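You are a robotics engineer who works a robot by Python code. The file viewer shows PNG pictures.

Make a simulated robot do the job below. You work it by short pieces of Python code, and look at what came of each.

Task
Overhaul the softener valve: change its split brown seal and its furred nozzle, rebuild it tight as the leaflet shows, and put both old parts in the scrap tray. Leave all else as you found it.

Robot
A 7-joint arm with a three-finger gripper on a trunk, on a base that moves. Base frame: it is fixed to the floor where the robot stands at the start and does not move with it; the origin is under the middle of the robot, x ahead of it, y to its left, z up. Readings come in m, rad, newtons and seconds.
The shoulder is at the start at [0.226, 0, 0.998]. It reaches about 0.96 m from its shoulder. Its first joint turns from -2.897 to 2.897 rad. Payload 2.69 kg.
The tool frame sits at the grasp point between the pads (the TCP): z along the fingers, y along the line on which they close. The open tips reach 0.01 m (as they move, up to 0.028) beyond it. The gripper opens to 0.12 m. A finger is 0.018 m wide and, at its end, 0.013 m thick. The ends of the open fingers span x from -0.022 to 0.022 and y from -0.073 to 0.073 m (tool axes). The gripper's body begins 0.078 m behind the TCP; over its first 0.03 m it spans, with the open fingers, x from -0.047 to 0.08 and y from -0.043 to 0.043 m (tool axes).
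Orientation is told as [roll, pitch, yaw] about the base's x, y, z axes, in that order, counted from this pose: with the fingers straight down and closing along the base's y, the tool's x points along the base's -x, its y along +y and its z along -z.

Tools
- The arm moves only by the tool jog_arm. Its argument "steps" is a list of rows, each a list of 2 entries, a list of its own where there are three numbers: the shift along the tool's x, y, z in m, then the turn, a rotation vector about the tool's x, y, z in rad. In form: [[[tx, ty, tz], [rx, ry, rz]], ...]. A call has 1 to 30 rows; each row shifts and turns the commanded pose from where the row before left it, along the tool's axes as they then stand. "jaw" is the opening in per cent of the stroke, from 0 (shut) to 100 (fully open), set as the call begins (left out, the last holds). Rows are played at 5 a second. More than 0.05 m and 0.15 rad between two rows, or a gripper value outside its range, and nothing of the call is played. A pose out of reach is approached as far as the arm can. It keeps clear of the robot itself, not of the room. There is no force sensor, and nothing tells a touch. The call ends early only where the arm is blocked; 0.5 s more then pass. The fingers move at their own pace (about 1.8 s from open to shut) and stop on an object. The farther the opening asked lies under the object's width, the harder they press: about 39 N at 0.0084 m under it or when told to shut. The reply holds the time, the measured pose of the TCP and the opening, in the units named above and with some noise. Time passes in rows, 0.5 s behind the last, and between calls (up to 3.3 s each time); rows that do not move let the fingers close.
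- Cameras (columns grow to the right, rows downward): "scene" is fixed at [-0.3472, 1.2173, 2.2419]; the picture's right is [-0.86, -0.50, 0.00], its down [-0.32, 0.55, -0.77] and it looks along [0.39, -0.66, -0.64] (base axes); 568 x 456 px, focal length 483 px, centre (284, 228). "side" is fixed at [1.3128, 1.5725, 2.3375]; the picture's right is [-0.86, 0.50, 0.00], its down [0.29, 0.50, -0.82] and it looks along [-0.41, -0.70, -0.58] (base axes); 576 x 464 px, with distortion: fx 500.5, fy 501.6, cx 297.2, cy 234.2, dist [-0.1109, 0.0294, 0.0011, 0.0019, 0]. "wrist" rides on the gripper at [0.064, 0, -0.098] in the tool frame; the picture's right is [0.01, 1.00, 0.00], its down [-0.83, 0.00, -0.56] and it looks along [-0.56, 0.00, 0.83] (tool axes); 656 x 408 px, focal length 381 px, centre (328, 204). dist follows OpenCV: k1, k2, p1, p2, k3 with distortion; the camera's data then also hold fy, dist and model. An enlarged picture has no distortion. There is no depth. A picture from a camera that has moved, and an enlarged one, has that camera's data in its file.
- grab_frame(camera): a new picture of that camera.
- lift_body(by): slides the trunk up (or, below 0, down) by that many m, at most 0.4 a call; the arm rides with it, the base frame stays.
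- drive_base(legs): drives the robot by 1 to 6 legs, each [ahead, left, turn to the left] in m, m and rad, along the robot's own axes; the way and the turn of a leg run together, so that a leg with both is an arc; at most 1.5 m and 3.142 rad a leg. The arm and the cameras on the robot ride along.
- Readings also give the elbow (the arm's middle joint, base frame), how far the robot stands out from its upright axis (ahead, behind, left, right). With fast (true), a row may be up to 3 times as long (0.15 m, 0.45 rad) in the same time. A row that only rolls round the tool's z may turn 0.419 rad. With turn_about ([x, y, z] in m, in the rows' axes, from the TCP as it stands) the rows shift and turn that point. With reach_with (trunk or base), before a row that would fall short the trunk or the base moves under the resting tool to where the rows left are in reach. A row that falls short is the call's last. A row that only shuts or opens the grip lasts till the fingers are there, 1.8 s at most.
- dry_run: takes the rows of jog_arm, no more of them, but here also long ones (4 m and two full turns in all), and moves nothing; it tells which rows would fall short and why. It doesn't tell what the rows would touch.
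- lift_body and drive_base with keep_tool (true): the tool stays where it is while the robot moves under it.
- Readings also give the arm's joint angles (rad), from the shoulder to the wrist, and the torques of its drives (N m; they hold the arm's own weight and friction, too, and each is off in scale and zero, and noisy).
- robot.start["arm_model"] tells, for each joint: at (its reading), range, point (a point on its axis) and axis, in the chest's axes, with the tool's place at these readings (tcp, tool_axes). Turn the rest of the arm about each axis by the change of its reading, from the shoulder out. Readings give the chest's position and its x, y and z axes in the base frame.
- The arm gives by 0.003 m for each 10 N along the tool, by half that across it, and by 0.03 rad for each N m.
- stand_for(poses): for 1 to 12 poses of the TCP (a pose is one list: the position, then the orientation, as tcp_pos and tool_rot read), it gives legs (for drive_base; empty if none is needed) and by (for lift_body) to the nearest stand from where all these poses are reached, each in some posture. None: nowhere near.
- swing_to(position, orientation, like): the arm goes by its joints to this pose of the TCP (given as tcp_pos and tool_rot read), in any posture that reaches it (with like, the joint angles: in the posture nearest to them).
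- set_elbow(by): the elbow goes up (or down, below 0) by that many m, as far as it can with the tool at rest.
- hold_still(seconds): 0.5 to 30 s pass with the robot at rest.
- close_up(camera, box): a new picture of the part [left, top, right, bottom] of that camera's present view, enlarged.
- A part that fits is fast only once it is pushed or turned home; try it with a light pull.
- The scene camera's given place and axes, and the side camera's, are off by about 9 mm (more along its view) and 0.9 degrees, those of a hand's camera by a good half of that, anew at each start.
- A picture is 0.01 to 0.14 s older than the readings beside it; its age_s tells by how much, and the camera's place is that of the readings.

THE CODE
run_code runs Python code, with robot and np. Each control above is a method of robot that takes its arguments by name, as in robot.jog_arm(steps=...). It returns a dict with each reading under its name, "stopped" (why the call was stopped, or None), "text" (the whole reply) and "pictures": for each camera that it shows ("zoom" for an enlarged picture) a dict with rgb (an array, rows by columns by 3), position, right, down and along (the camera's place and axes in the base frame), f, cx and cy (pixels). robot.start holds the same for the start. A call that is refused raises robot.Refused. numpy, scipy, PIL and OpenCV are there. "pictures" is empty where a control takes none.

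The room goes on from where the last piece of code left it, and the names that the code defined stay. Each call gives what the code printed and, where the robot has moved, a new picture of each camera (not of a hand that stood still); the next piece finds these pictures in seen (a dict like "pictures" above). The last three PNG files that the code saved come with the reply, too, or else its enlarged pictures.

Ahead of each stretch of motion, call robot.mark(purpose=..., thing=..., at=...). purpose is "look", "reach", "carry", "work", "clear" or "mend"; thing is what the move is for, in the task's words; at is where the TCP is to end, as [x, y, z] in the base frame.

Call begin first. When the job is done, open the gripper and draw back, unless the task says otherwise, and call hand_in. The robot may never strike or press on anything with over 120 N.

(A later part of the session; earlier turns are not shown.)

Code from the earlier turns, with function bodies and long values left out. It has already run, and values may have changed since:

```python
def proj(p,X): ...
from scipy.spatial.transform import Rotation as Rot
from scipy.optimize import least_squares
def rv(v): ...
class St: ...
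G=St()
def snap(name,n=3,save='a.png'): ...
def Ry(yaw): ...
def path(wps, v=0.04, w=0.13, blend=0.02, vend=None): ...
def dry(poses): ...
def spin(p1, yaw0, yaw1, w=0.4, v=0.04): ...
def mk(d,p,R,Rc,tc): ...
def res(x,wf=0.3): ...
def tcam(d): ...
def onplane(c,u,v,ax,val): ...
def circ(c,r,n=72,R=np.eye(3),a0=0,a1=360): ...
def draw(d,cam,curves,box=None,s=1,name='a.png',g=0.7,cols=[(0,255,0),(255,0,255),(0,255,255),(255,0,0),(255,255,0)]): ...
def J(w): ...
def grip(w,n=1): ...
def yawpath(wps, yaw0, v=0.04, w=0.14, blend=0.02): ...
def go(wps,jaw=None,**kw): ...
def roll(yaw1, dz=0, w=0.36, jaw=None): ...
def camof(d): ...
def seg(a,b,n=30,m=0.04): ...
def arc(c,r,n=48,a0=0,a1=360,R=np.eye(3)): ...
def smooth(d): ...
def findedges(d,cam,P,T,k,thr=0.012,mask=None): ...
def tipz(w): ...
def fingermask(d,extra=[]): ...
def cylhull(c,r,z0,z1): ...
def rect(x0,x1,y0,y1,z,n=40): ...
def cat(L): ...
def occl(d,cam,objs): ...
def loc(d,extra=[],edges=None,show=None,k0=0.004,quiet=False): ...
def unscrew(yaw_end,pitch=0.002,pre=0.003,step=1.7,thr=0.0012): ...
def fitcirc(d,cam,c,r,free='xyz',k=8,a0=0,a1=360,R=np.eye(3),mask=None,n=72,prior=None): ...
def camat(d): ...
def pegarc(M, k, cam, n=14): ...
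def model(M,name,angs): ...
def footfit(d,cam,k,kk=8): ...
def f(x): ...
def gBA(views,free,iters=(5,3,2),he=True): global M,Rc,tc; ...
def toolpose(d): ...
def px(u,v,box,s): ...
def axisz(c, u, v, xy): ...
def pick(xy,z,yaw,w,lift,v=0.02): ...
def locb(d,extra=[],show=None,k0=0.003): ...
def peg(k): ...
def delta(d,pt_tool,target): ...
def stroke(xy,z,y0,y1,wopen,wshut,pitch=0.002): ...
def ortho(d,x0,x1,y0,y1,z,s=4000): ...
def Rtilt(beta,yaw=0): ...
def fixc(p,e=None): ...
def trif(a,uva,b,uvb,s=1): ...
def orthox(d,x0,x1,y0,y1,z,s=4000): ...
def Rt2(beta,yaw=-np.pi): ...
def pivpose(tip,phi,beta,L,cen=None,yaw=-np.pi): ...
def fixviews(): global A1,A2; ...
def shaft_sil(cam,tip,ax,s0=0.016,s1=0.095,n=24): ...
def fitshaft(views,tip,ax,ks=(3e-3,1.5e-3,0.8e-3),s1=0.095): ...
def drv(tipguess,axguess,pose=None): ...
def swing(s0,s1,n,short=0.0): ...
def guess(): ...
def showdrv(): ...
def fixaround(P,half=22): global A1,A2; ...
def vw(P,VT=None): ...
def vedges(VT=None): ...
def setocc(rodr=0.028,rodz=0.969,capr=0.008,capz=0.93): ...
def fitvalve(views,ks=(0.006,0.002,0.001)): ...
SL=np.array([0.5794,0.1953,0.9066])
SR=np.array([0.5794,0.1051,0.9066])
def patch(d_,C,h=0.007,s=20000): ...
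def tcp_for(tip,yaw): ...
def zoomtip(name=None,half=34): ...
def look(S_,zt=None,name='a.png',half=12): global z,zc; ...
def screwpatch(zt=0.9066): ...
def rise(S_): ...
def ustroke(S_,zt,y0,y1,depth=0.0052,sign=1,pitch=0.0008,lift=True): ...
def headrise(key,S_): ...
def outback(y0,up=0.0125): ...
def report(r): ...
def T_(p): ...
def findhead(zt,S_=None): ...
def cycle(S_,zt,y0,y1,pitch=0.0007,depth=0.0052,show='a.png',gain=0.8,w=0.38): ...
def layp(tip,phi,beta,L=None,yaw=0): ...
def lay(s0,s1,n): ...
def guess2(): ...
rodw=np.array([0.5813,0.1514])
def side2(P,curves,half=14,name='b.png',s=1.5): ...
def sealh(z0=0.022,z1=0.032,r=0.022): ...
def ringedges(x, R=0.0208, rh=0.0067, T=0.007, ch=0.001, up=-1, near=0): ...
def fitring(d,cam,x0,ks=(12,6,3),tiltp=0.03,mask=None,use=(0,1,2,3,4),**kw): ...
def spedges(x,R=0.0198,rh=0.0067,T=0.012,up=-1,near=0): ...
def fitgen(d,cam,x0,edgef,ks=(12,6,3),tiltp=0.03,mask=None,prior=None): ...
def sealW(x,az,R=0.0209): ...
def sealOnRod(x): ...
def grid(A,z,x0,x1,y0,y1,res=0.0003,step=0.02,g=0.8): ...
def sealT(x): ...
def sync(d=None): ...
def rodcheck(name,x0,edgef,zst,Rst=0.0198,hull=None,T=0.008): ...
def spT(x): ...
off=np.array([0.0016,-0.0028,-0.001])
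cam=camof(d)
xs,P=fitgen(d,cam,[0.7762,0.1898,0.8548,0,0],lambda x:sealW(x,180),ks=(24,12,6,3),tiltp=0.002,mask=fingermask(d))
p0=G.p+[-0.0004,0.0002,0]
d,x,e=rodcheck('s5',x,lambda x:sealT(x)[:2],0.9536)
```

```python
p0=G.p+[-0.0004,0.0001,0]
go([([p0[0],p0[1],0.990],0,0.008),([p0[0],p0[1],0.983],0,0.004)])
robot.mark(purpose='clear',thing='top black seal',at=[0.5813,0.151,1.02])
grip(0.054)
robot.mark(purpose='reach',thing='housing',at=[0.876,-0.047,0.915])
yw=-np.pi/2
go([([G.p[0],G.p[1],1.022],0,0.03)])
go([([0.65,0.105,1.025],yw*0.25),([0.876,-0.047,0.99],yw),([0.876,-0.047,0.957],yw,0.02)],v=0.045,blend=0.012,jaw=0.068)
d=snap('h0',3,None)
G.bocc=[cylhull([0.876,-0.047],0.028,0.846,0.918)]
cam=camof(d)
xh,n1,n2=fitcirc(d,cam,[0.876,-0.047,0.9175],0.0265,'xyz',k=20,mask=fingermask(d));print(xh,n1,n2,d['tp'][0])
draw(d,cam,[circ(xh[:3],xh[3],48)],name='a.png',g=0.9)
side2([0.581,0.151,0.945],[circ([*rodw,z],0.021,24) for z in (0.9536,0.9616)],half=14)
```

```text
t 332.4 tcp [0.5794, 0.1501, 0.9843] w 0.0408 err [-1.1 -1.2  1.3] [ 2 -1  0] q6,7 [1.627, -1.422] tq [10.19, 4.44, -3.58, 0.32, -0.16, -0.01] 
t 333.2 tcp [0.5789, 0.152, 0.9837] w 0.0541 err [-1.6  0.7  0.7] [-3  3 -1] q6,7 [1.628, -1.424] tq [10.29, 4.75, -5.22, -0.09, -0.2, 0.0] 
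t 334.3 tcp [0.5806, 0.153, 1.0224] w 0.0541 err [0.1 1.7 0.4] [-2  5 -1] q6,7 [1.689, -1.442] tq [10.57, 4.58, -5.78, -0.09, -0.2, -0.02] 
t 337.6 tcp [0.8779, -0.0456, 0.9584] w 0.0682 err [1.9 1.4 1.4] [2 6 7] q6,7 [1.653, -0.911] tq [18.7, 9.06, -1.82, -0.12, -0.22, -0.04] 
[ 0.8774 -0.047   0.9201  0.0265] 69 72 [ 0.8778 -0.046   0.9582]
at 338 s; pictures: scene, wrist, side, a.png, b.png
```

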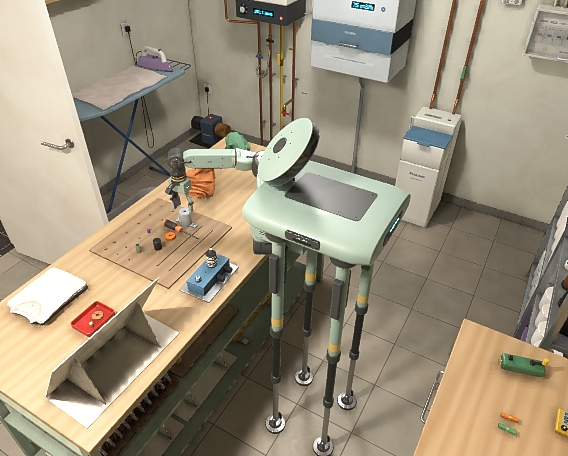

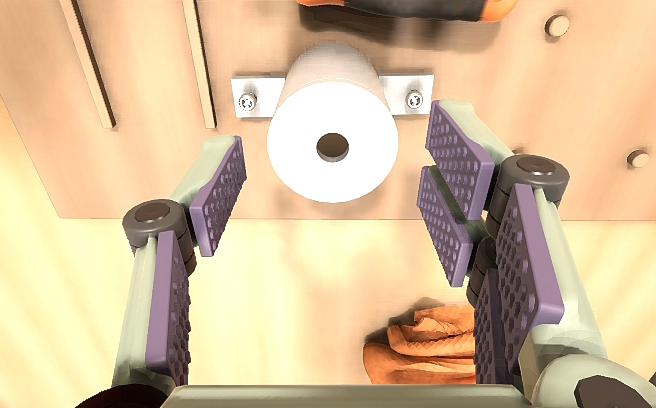

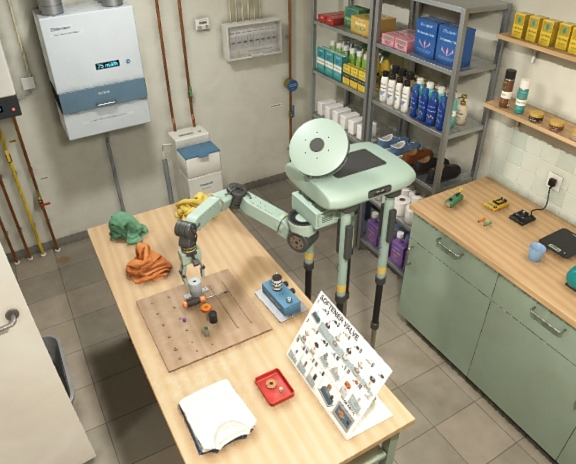

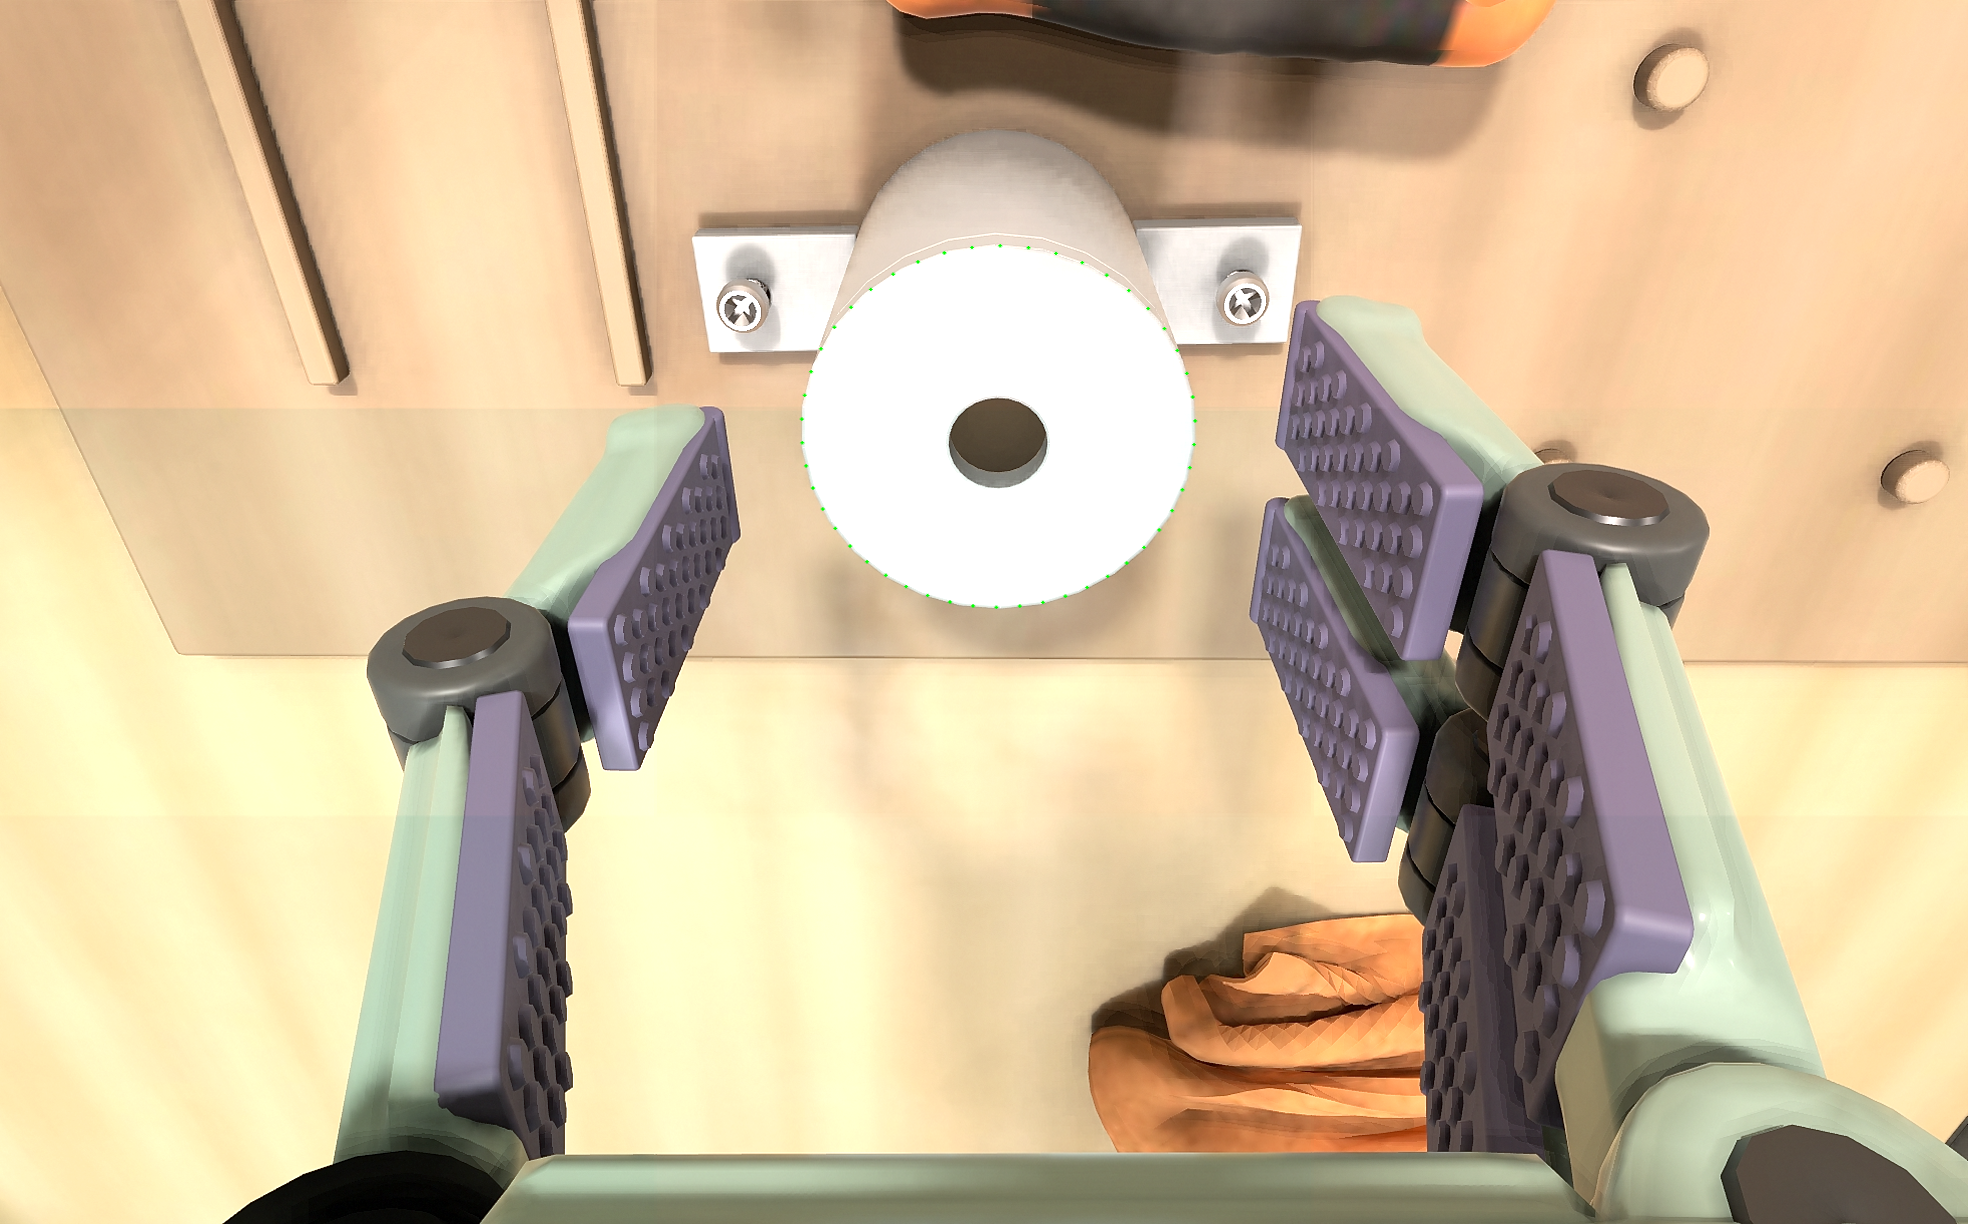

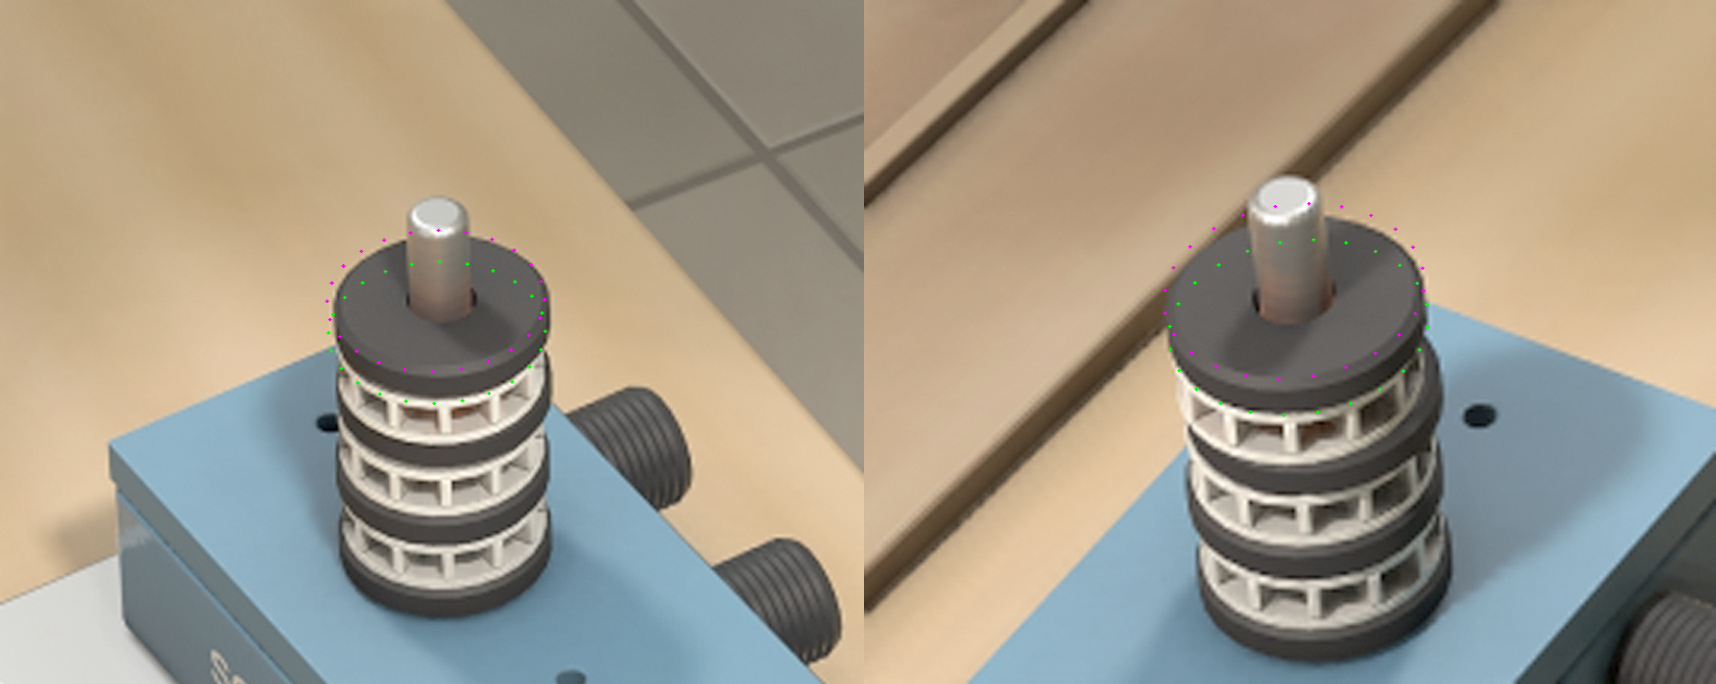

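```python
def segm(a,b,n):
    a=np.array(a,float);b=np.array(b,float);P=np.linspace(a,b,n);T=np.tile((b-a)/np.linalg.norm(b-a),(n,1));return P,T
def housing_local(Rr=0.0268,H=0.071,near=0,ears=(1,-1)):
    # origin: centre of the top face; z up; ears along y
    L=[arc([0,0,0],Rr,60,0,354),arc([0,0,0],0.0067,24,0,345)]
    ze=-H+0.006
    for s in ears:
        L+=[segm([-0.009,s*0.055,ze],[0.009,s*0.055,ze],10),segm([0.011,s*0.033,ze],[0.011,s*0.053,ze],10),segm([-0.011,s*0.033,ze],[-0.011,s*0.053,ze],10)]
    return L
def place(L,c,Rm): return [(P@Rm.T+c,T@Rm.T) for P,T in L]
def hW(x): return place(housing_local(x[6]),np.array(x[:3]),rv([x[3],x[4],0])@rv([0,0,x[5]]))
x,P=fitgen(d,cam,[0.8774,-0.047,0.9185,0,0,-np.pi/2,0.0268],hW,ks=(10,5,3),tiltp=0.003,mask=fingermask(d))
print('yaw rel',x[5]+np.pi/2)
draw(d,cam,[P],box=[650,100,1350,650],s=2,name='a.png',g=1.3)
HO=x
print(Rot.from_matrix(d['tp'][1]@Ry(yw).T).as_rotvec())
print(SL,SR,vw(SL),vw(SR))
```

```text
fit [ 0.8774 -0.0485  0.917   0.005  -0.001  -1.548   0.0271] in 106 of 138
yaw rel 0.022789824431878714
[0.0014 0.0059 0.0065]
[0.5794 0.1953 0.9066] [0.5794 0.1051 0.9066] [0.5786 0.1961 0.9066] [0.5834 0.1061 0.9066]
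at 338 s; pictures: a.png
```

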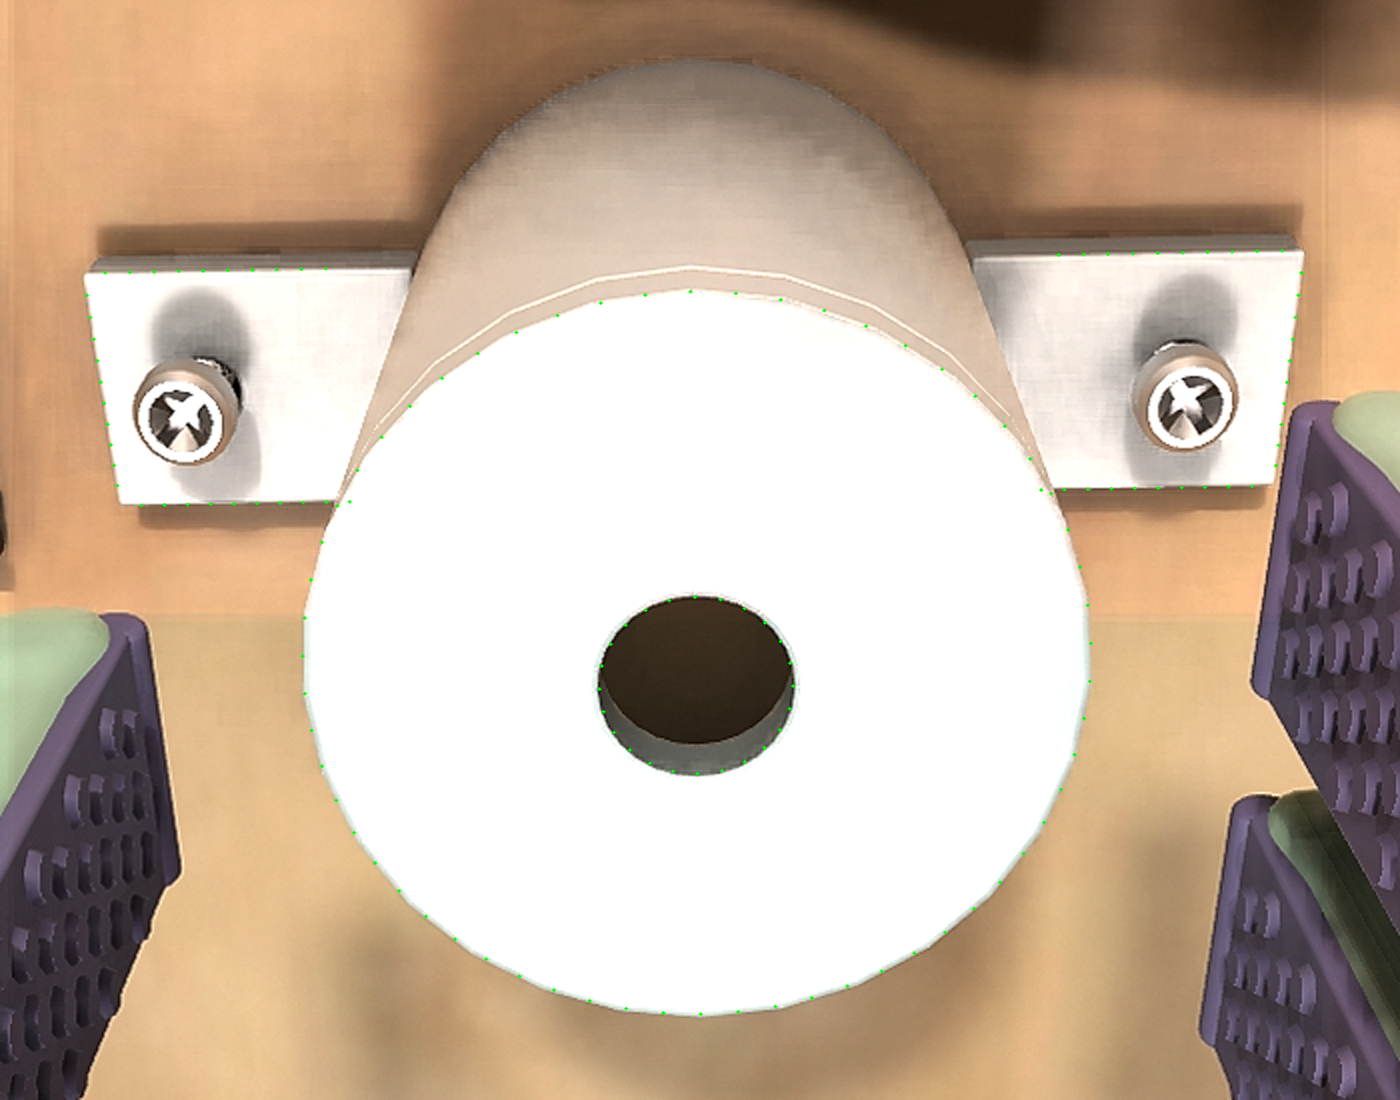

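```python
yh=-1.5545
go([(G.p+[-0.0008,-0.0022,-0.008],yh,0.012),(G.p+[-0.0008,-0.0022,-0.044],yh,0.018)])
d=snap('h1',3,None);cam=camof(d)
Rflip=np.diag([-1.,1,-1])
def hT(x,ears=(1,-1)): return place(housing_local(0.027,ears=ears),np.array(x[:3]),rv([x[3],x[4],0])@rv([0,0,x[5]])@Rflip)
p,R=d['tp'];c0=R.T@(HO[:3]-p)
x,P=fitgen(d,tcam(d),[*c0,0,0,0],hT,ks=(14,7,3),tiltp=0.004,mask=fingermask(d))
draw(d,tcam(d),[P],box=[400,50,1600,950],name='a.png',g=1.1)
```

```text
t 338.9 tcp [0.8744, -0.0488, 0.9152] w 0.0682 err [-0.8  0.4  2.2] [0 5 2] q6,7 [1.593, -0.906] tq [18.78, 9.12, -1.63, -0.08, -0.12, -0.01] 
fit [-0.0004  0.0024 -0.0037 -0.0096  0.0015 -0.0016] in 66 of 102
at 339 s; pictures: scene, wrist, side, a.png
```

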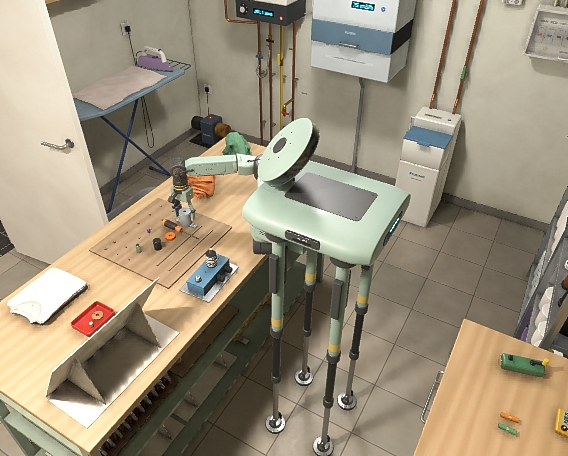

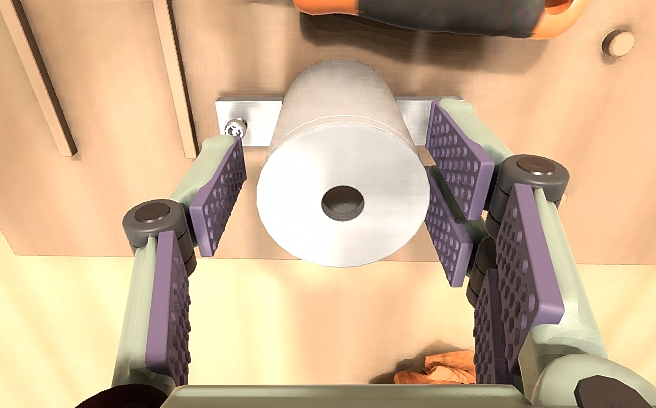

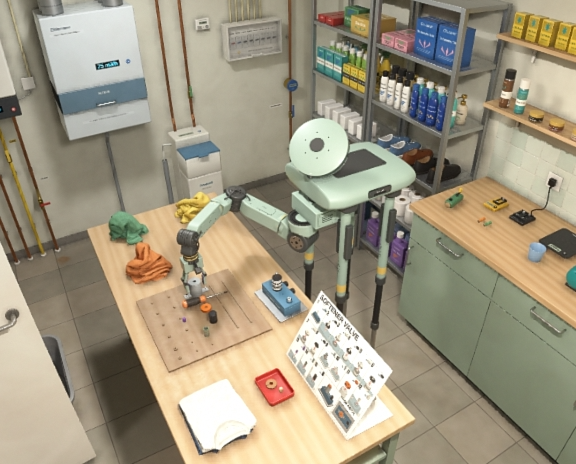

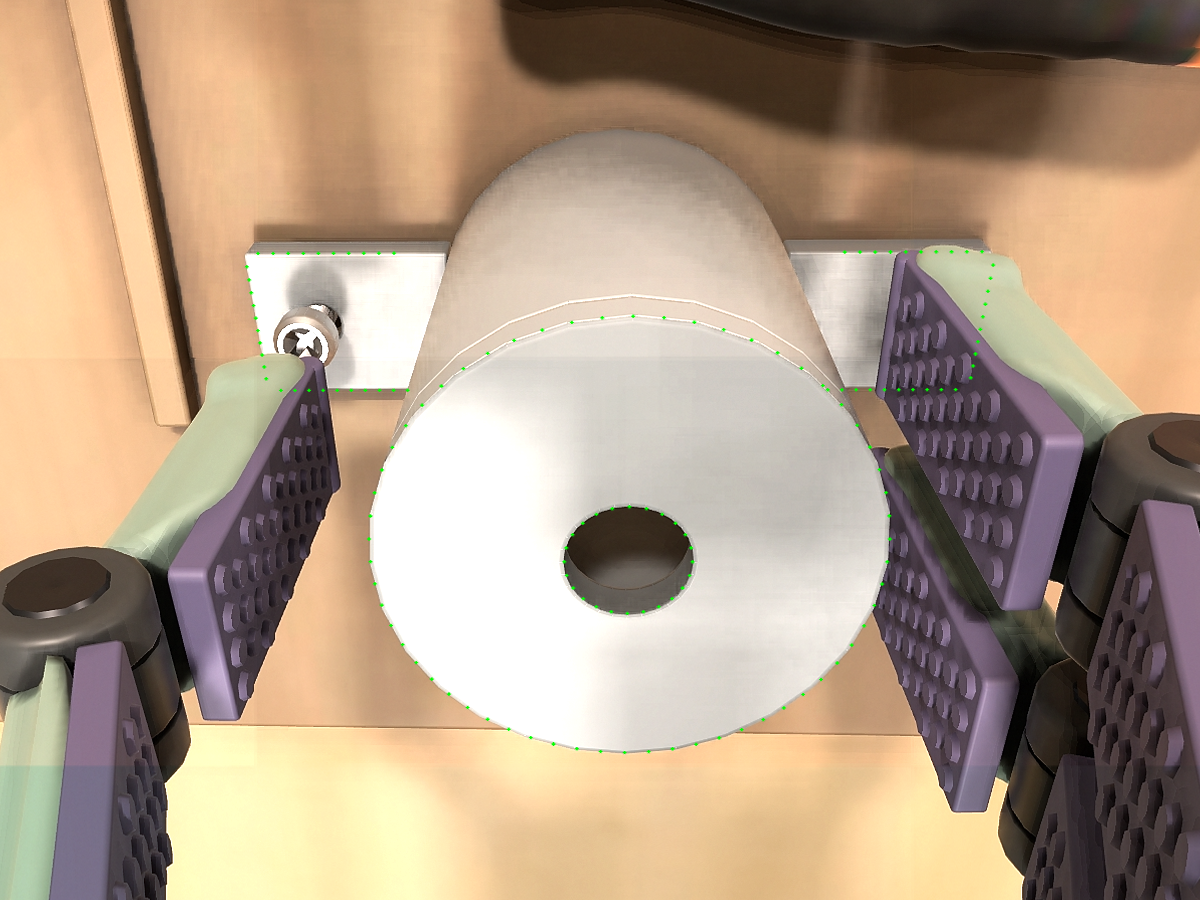

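```python
go([(G.p+[0.0018,-0.0002,0],yh)],jaw=0.045)
grip(0.045)
robot.mark(purpose='carry',thing='housing',at=[0.5813,0.1514,0.964])
p0=G.p.copy();yv=G.VT[2]
go([(p0+[0,0,0.012],yh,0.006),(p0+[0,0,0.05],yh,0.025),([0.76,0.03,1.045],yh*0.55),([0.62,0.125,1.072],yv),([0.5813,0.1514,1.07],yv,0.025),([0.5813,0.1514,1.058],yv,0.008)],v=0.04,blend=0.015)
def hoH(): return [cylhull([0,0],0.029,-0.006,0.07),np.array([[a,b,c] for a in(-.013,.013) for b in(-.057,.057) for c in(0.05,0.075)])]
d=snap('h2',3,None);setocc(0.022,0.962);loc(d,hoH(),k0=0.002)
x,P=fitgen(d,tcam(d),[0,0.0004,-0.0037,0,0,0],hT,ks=(14,7,3),tiltp=0.02,mask=fingermask(d))
p,R=d['tp']
draw(d,d['cam'],[P@R.T+p,circ([*rodw,0.9604],0.0209,36),circ([*vw(SL)[:2],0.8966],0.0029,12),circ([*vw(SR)[:2],0.8966],0.0029,12)],box=[400,0,1700,950],name='a.png',g=0.9)
side2([0.581,0.151,0.97],[],half=24)
```

```text
t 339.8 tcp [0.8764, -0.0481, 0.9138] w 0.0526 err [-0.6  1.3  0.8] [2 6 6] q6,7 [1.593, -0.908] tq [18.84, 9.25, -2.08, -0.05, -0.07, -0.07] 
t 340.1 tcp [0.8764, -0.0482, 0.914] w 0.0526 err [-0.6  1.2  1. ] [1 8 4] q6,7 [1.595, -0.908] tq [18.64, 9.38, -1.88, -0.14, -0.16, -0.05] 
t 344.6 tcp [0.5809, 0.1518, 1.0577] w 0.0526 err [-0.4  0.4 -0.3] [-4  1 -1] q6,7 [1.775, -1.497] tq [10.2, 4.56, -5.65, -0.2, -0.2, 0.01] 
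loc [0.582  0.1503 1.0576] -read [ 1.1 -1.5 -0.1] -cmd [ 0.7 -1.1 -0.4] tilt [ 0.  -3.8] n 87 in 86
fit [ 0.0019  0.0006 -0.0075 -0.0215  0.0017 -0.0023] in 39 of 68
at 345 s; pictures: scene, wrist, side, a.png, b.png
```

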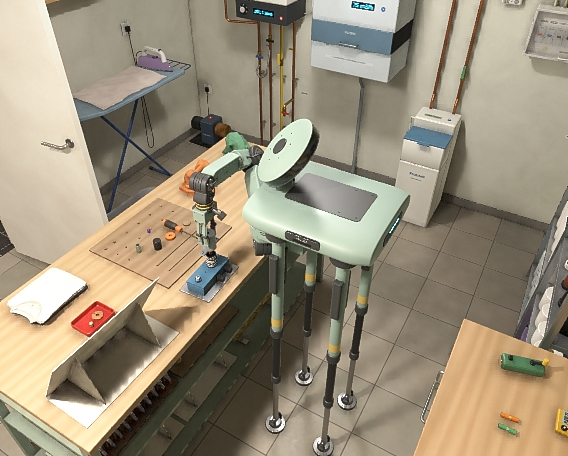

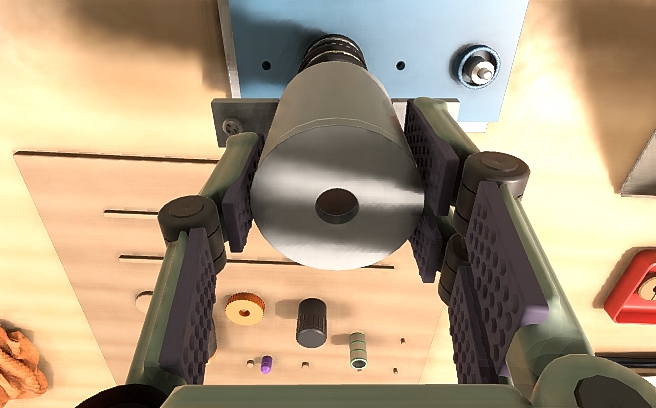

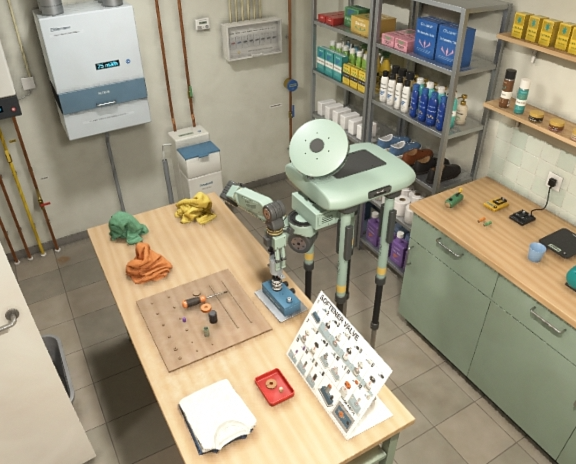

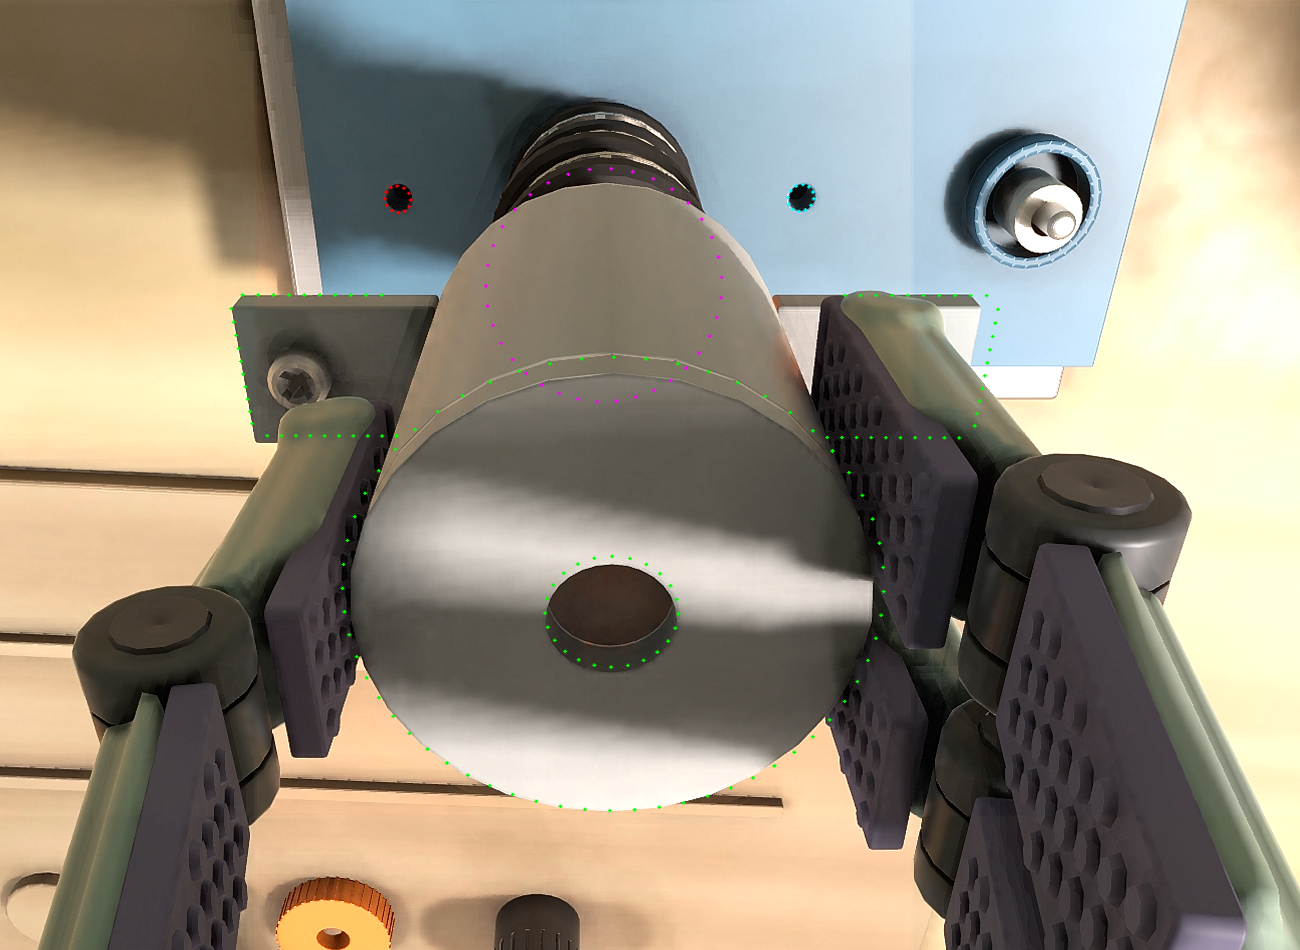

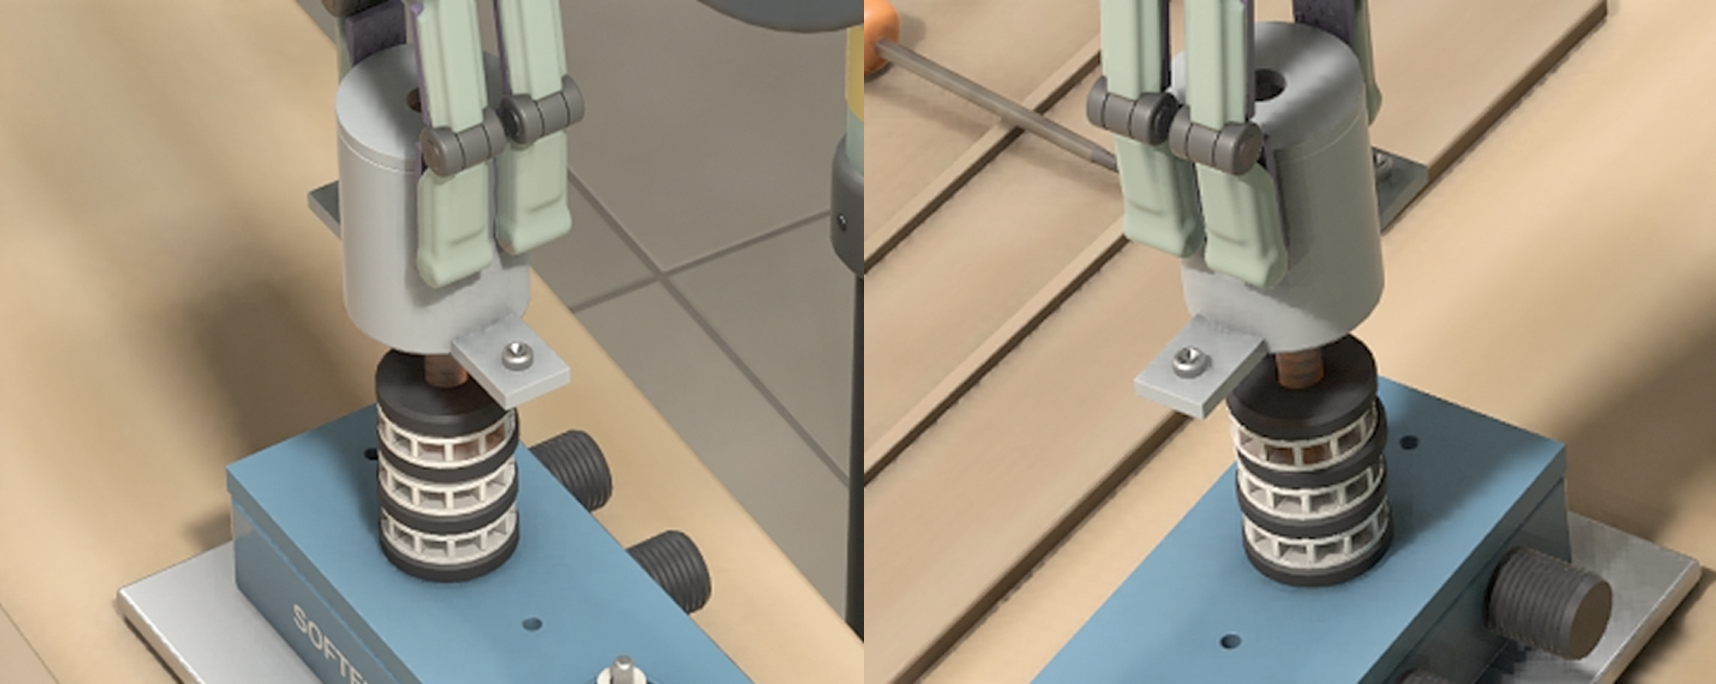

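```python
def housing_full(H=0.071):
    Rr=0.0269;ze=-H+0.006
    # local frame: near (camera) side is -x
    L=[arc([0,0,0],Rr,30,-65,65),arc([0,0,0],Rr,30,120,240),arc([0,0,0],0.0068,24,0,345),arc([0,0,-H],Rr,24,140,220),arc([0,0,-0.004],Rr,20,130,230)]
    L+=[segm([-0.009,-0.055,ze],[0.009,-0.055,ze],12),segm([-0.011,-0.031,ze],[-0.011,-0.053,ze],12),segm([-0.011,-0.031,-H],[-0.011,-0.053,-H],12),segm([0.011,-0.050,ze],[0.011,-0.054,ze],3)]
    L+=[segm([-0.0105,0.055,ze],[-0.004,0.055,ze],5),segm([-0.011,0.049,ze],[-0.011,0.054,ze],4),segm([-0.011,0.049,-H],[-0.011,0.054,-H],4),segm([-0.011,0.028,ze],[-0.011,0.031,ze],3),segm([-0.011,0.028,-H],[-0.011,0.031,-H],3)]
    return L
def hRm(x): return rv([x[3],x[4],0])@rv([0,0,x[5]])@Rflip
def hT(x): return place(housing_full(),np.array(x[:3]),hRm(x))
tc_=tcam(d)
pts=[([-0.0269,0,0],(611,374)),([0.0269,0,0],(611,811)),([-0.011,-0.055,-0.065],(232,308)),([0.011,-0.055,-0.065],(255,442)),([-0.011,0.055,-0.065],(980,308)),([-0.0269,0,-0.071],(607,183)),([0,-0.0269,0],(352,605)),([0,0.0269,0],(872,605))]
def f(x): return np.concatenate([(proj(tc_,np.array(x[:3])+hRm(x)@np.array(P_))-(np.array(uv)+[400.5,0.5]))*(np.array([1,1]) if i<6 else np.array([1,0])) for i,(P_,uv) in enumerate(pts)])
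s=least_squares(f,[0,0,-0.0037,0,0,0]);print(s.x,np.round(s.fun,1))
x,P=fitgen(d,tc_,s.x,hT,ks=(4,3),tiltp=0.02)
HT=x
draw(d,tc_,[P],box=[600,150,1450,850],s=1.8,name='a.png',g=0.7)
def hcheck(d,x):
    p,R=d['tp'];Rm=R@hRm(x);c=p+R@x[:3]
    b=c+Rm@[0,0,-0.071];yaw=np.arctan2(Rm[1,0],Rm[0,0])
    print('top',c,'need',np.round((rodw-c[:2])*1000,1),'bottom',b,'need',np.round((rodw-b[:2])*1000,1),'yaw need',round(G.VT[2]-yaw,4),'axis',Rm[:,2])
    for s_,S in((1,SL),(-1,SR)):
        q=c+Rm@[0,s_*0.045,-0.077];print(' screw tip',q,'need',np.round((vw(S)[:2]-q[:2])*1000,1))
    return c,Rm
hcheck(d,x)
```

```text
[-0.0008  0.0006 -0.0046 -0.0086  0.0004 -0.0002] [ 2.6  0.3 -2.4 -1.9 -1.7 -0.4 -0.1  2.8  3.5 -1.3 -0.7  1.   0.8  0.  -2.3  0. ]
fit [-0.0006  0.0006 -0.005  -0.0107  0.0008  0.0019] in 119 of 184
top [0.5825 0.151  1.0626] need [-1.2  0.4] bottom [0.5824 0.1515 0.9916] need [-1.1 -0.1] yaw need 0.0019 axis [ 0.0013 -0.0069  1.    ]
 screw tip [0.5801 0.1965 0.9859] need [-1.5 -0.3]
 screw tip [0.5847 0.1066 0.9853] need [-1.3 -0.5]
at 345 s; pictures: a.png
```

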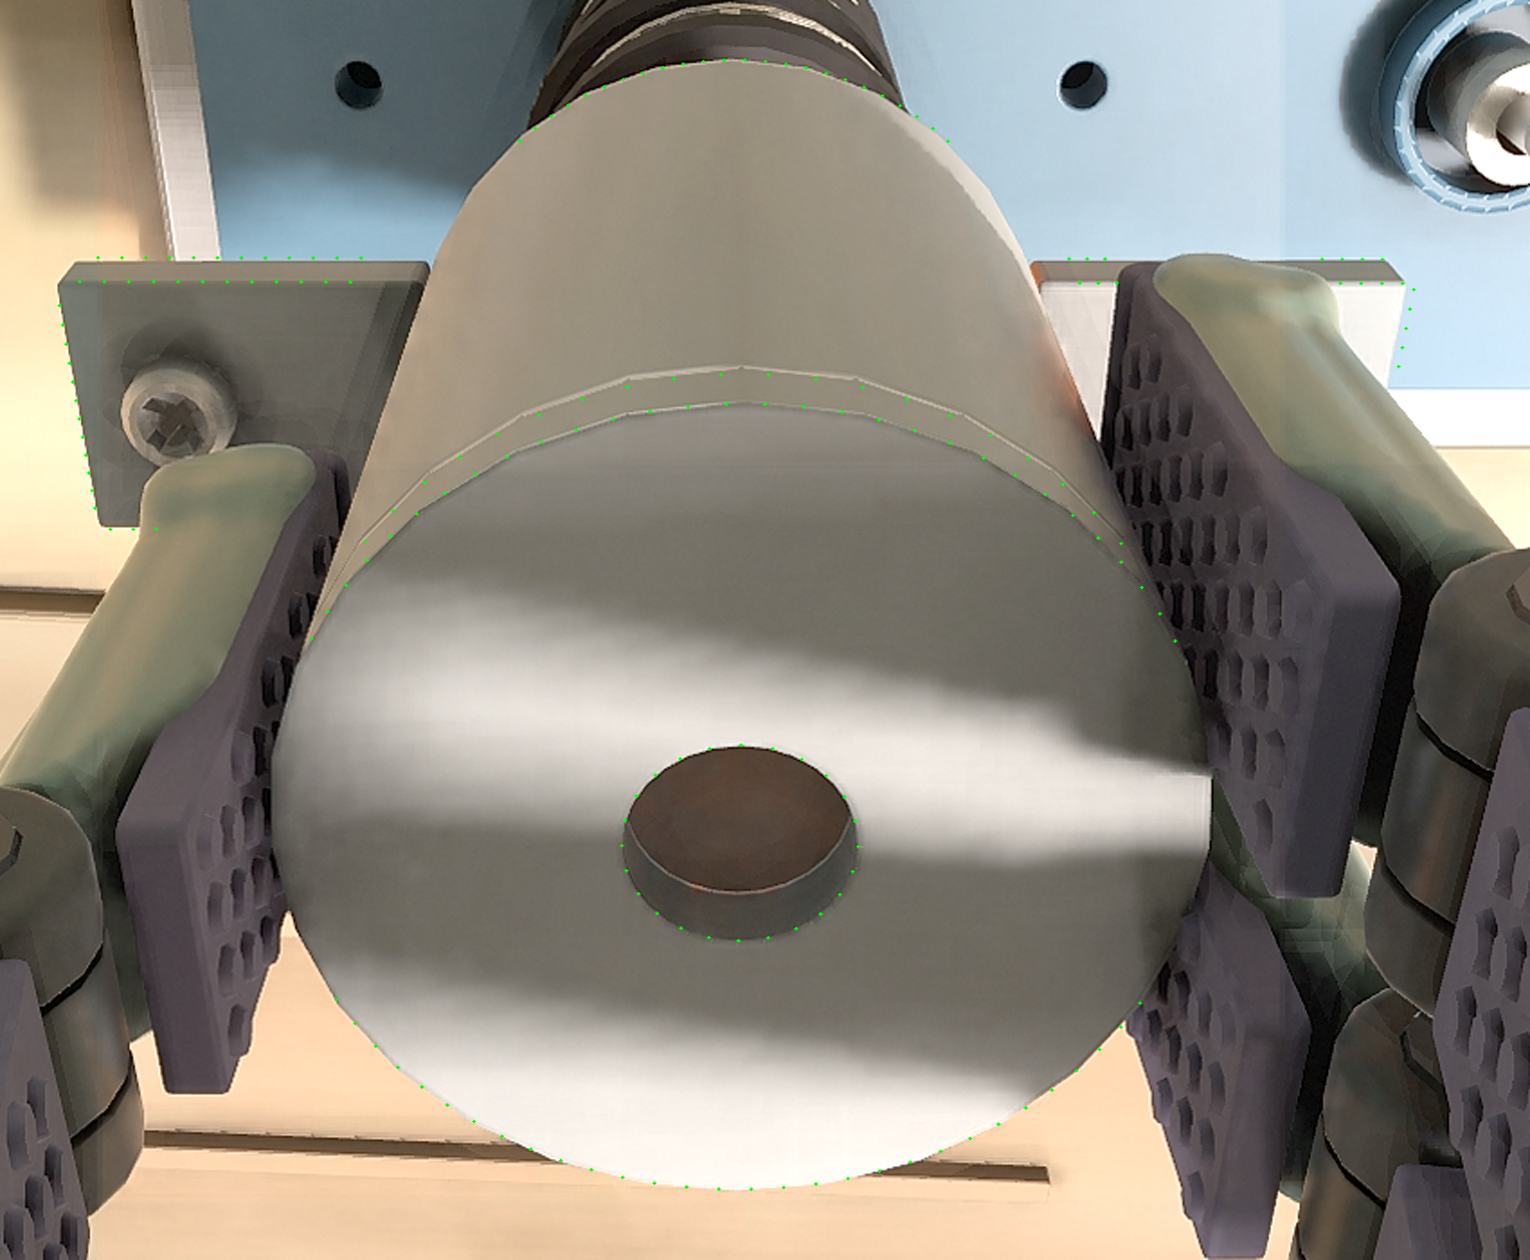

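```python
go([(G.p+[-0.0011,0,-0.027],yv,0.012)])
def hlook(name,x):
    d=snap(name,3,None);loc(d,hoH(),k0=0.0015)
    x,P=fitgen(d,tcam(d),x,hT,ks=(4,3),tiltp=0.02)
    hcheck(d,x);p,R=d['tp']
    draw(d,d['cam'],[P@R.T+p,circ([*rodw,0.981],0.006,24),circ([*vw(SL)[:2],0.8966],0.0029,12),circ([*vw(SR)[:2],0.8966],0.0029,12)],box=[400,0,1700,950],name='a.png',g=0.8)
    return d,x
d,x=hlook('h3',HT)
side2([0.581,0.151,0.95],[],half=22)
```

```text
t 345.6 tcp [0.58, 0.1504, 1.0307] w 0.0526 err [-0.2 -1.  -0.3] [-4 -1 -1] q6,7 [1.73, -1.48] tq [10.24, 5.18, -5.28, -0.09, -0.2, 0.04] 
loc [0.5809 0.1513 1.0307] -read [ 0.9  0.9 -0. ] -cmd [ 0.7 -0.1 -0.3] tilt [ 0.8 -4.2] n 125 in 114
fit [-0.0006  0.0006 -0.0051 -0.0109  0.0004  0.0015] in 113 of 185
top [0.5814 0.1519 1.0357] need [-0.1 -0.5] bottom [0.5814 0.1524 0.9647] need [-0.1 -1. ] yaw need -0.0005 axis [ 0.0002 -0.0066  1.    ]
 screw tip [0.5789 0.1974 0.959 ] need [-0.4 -1.2]
 screw tip [0.5838 0.1075 0.9584] need [-0.4 -1.4]
at 346 s; pictures: scene, wrist, side, a.png, b.png
```

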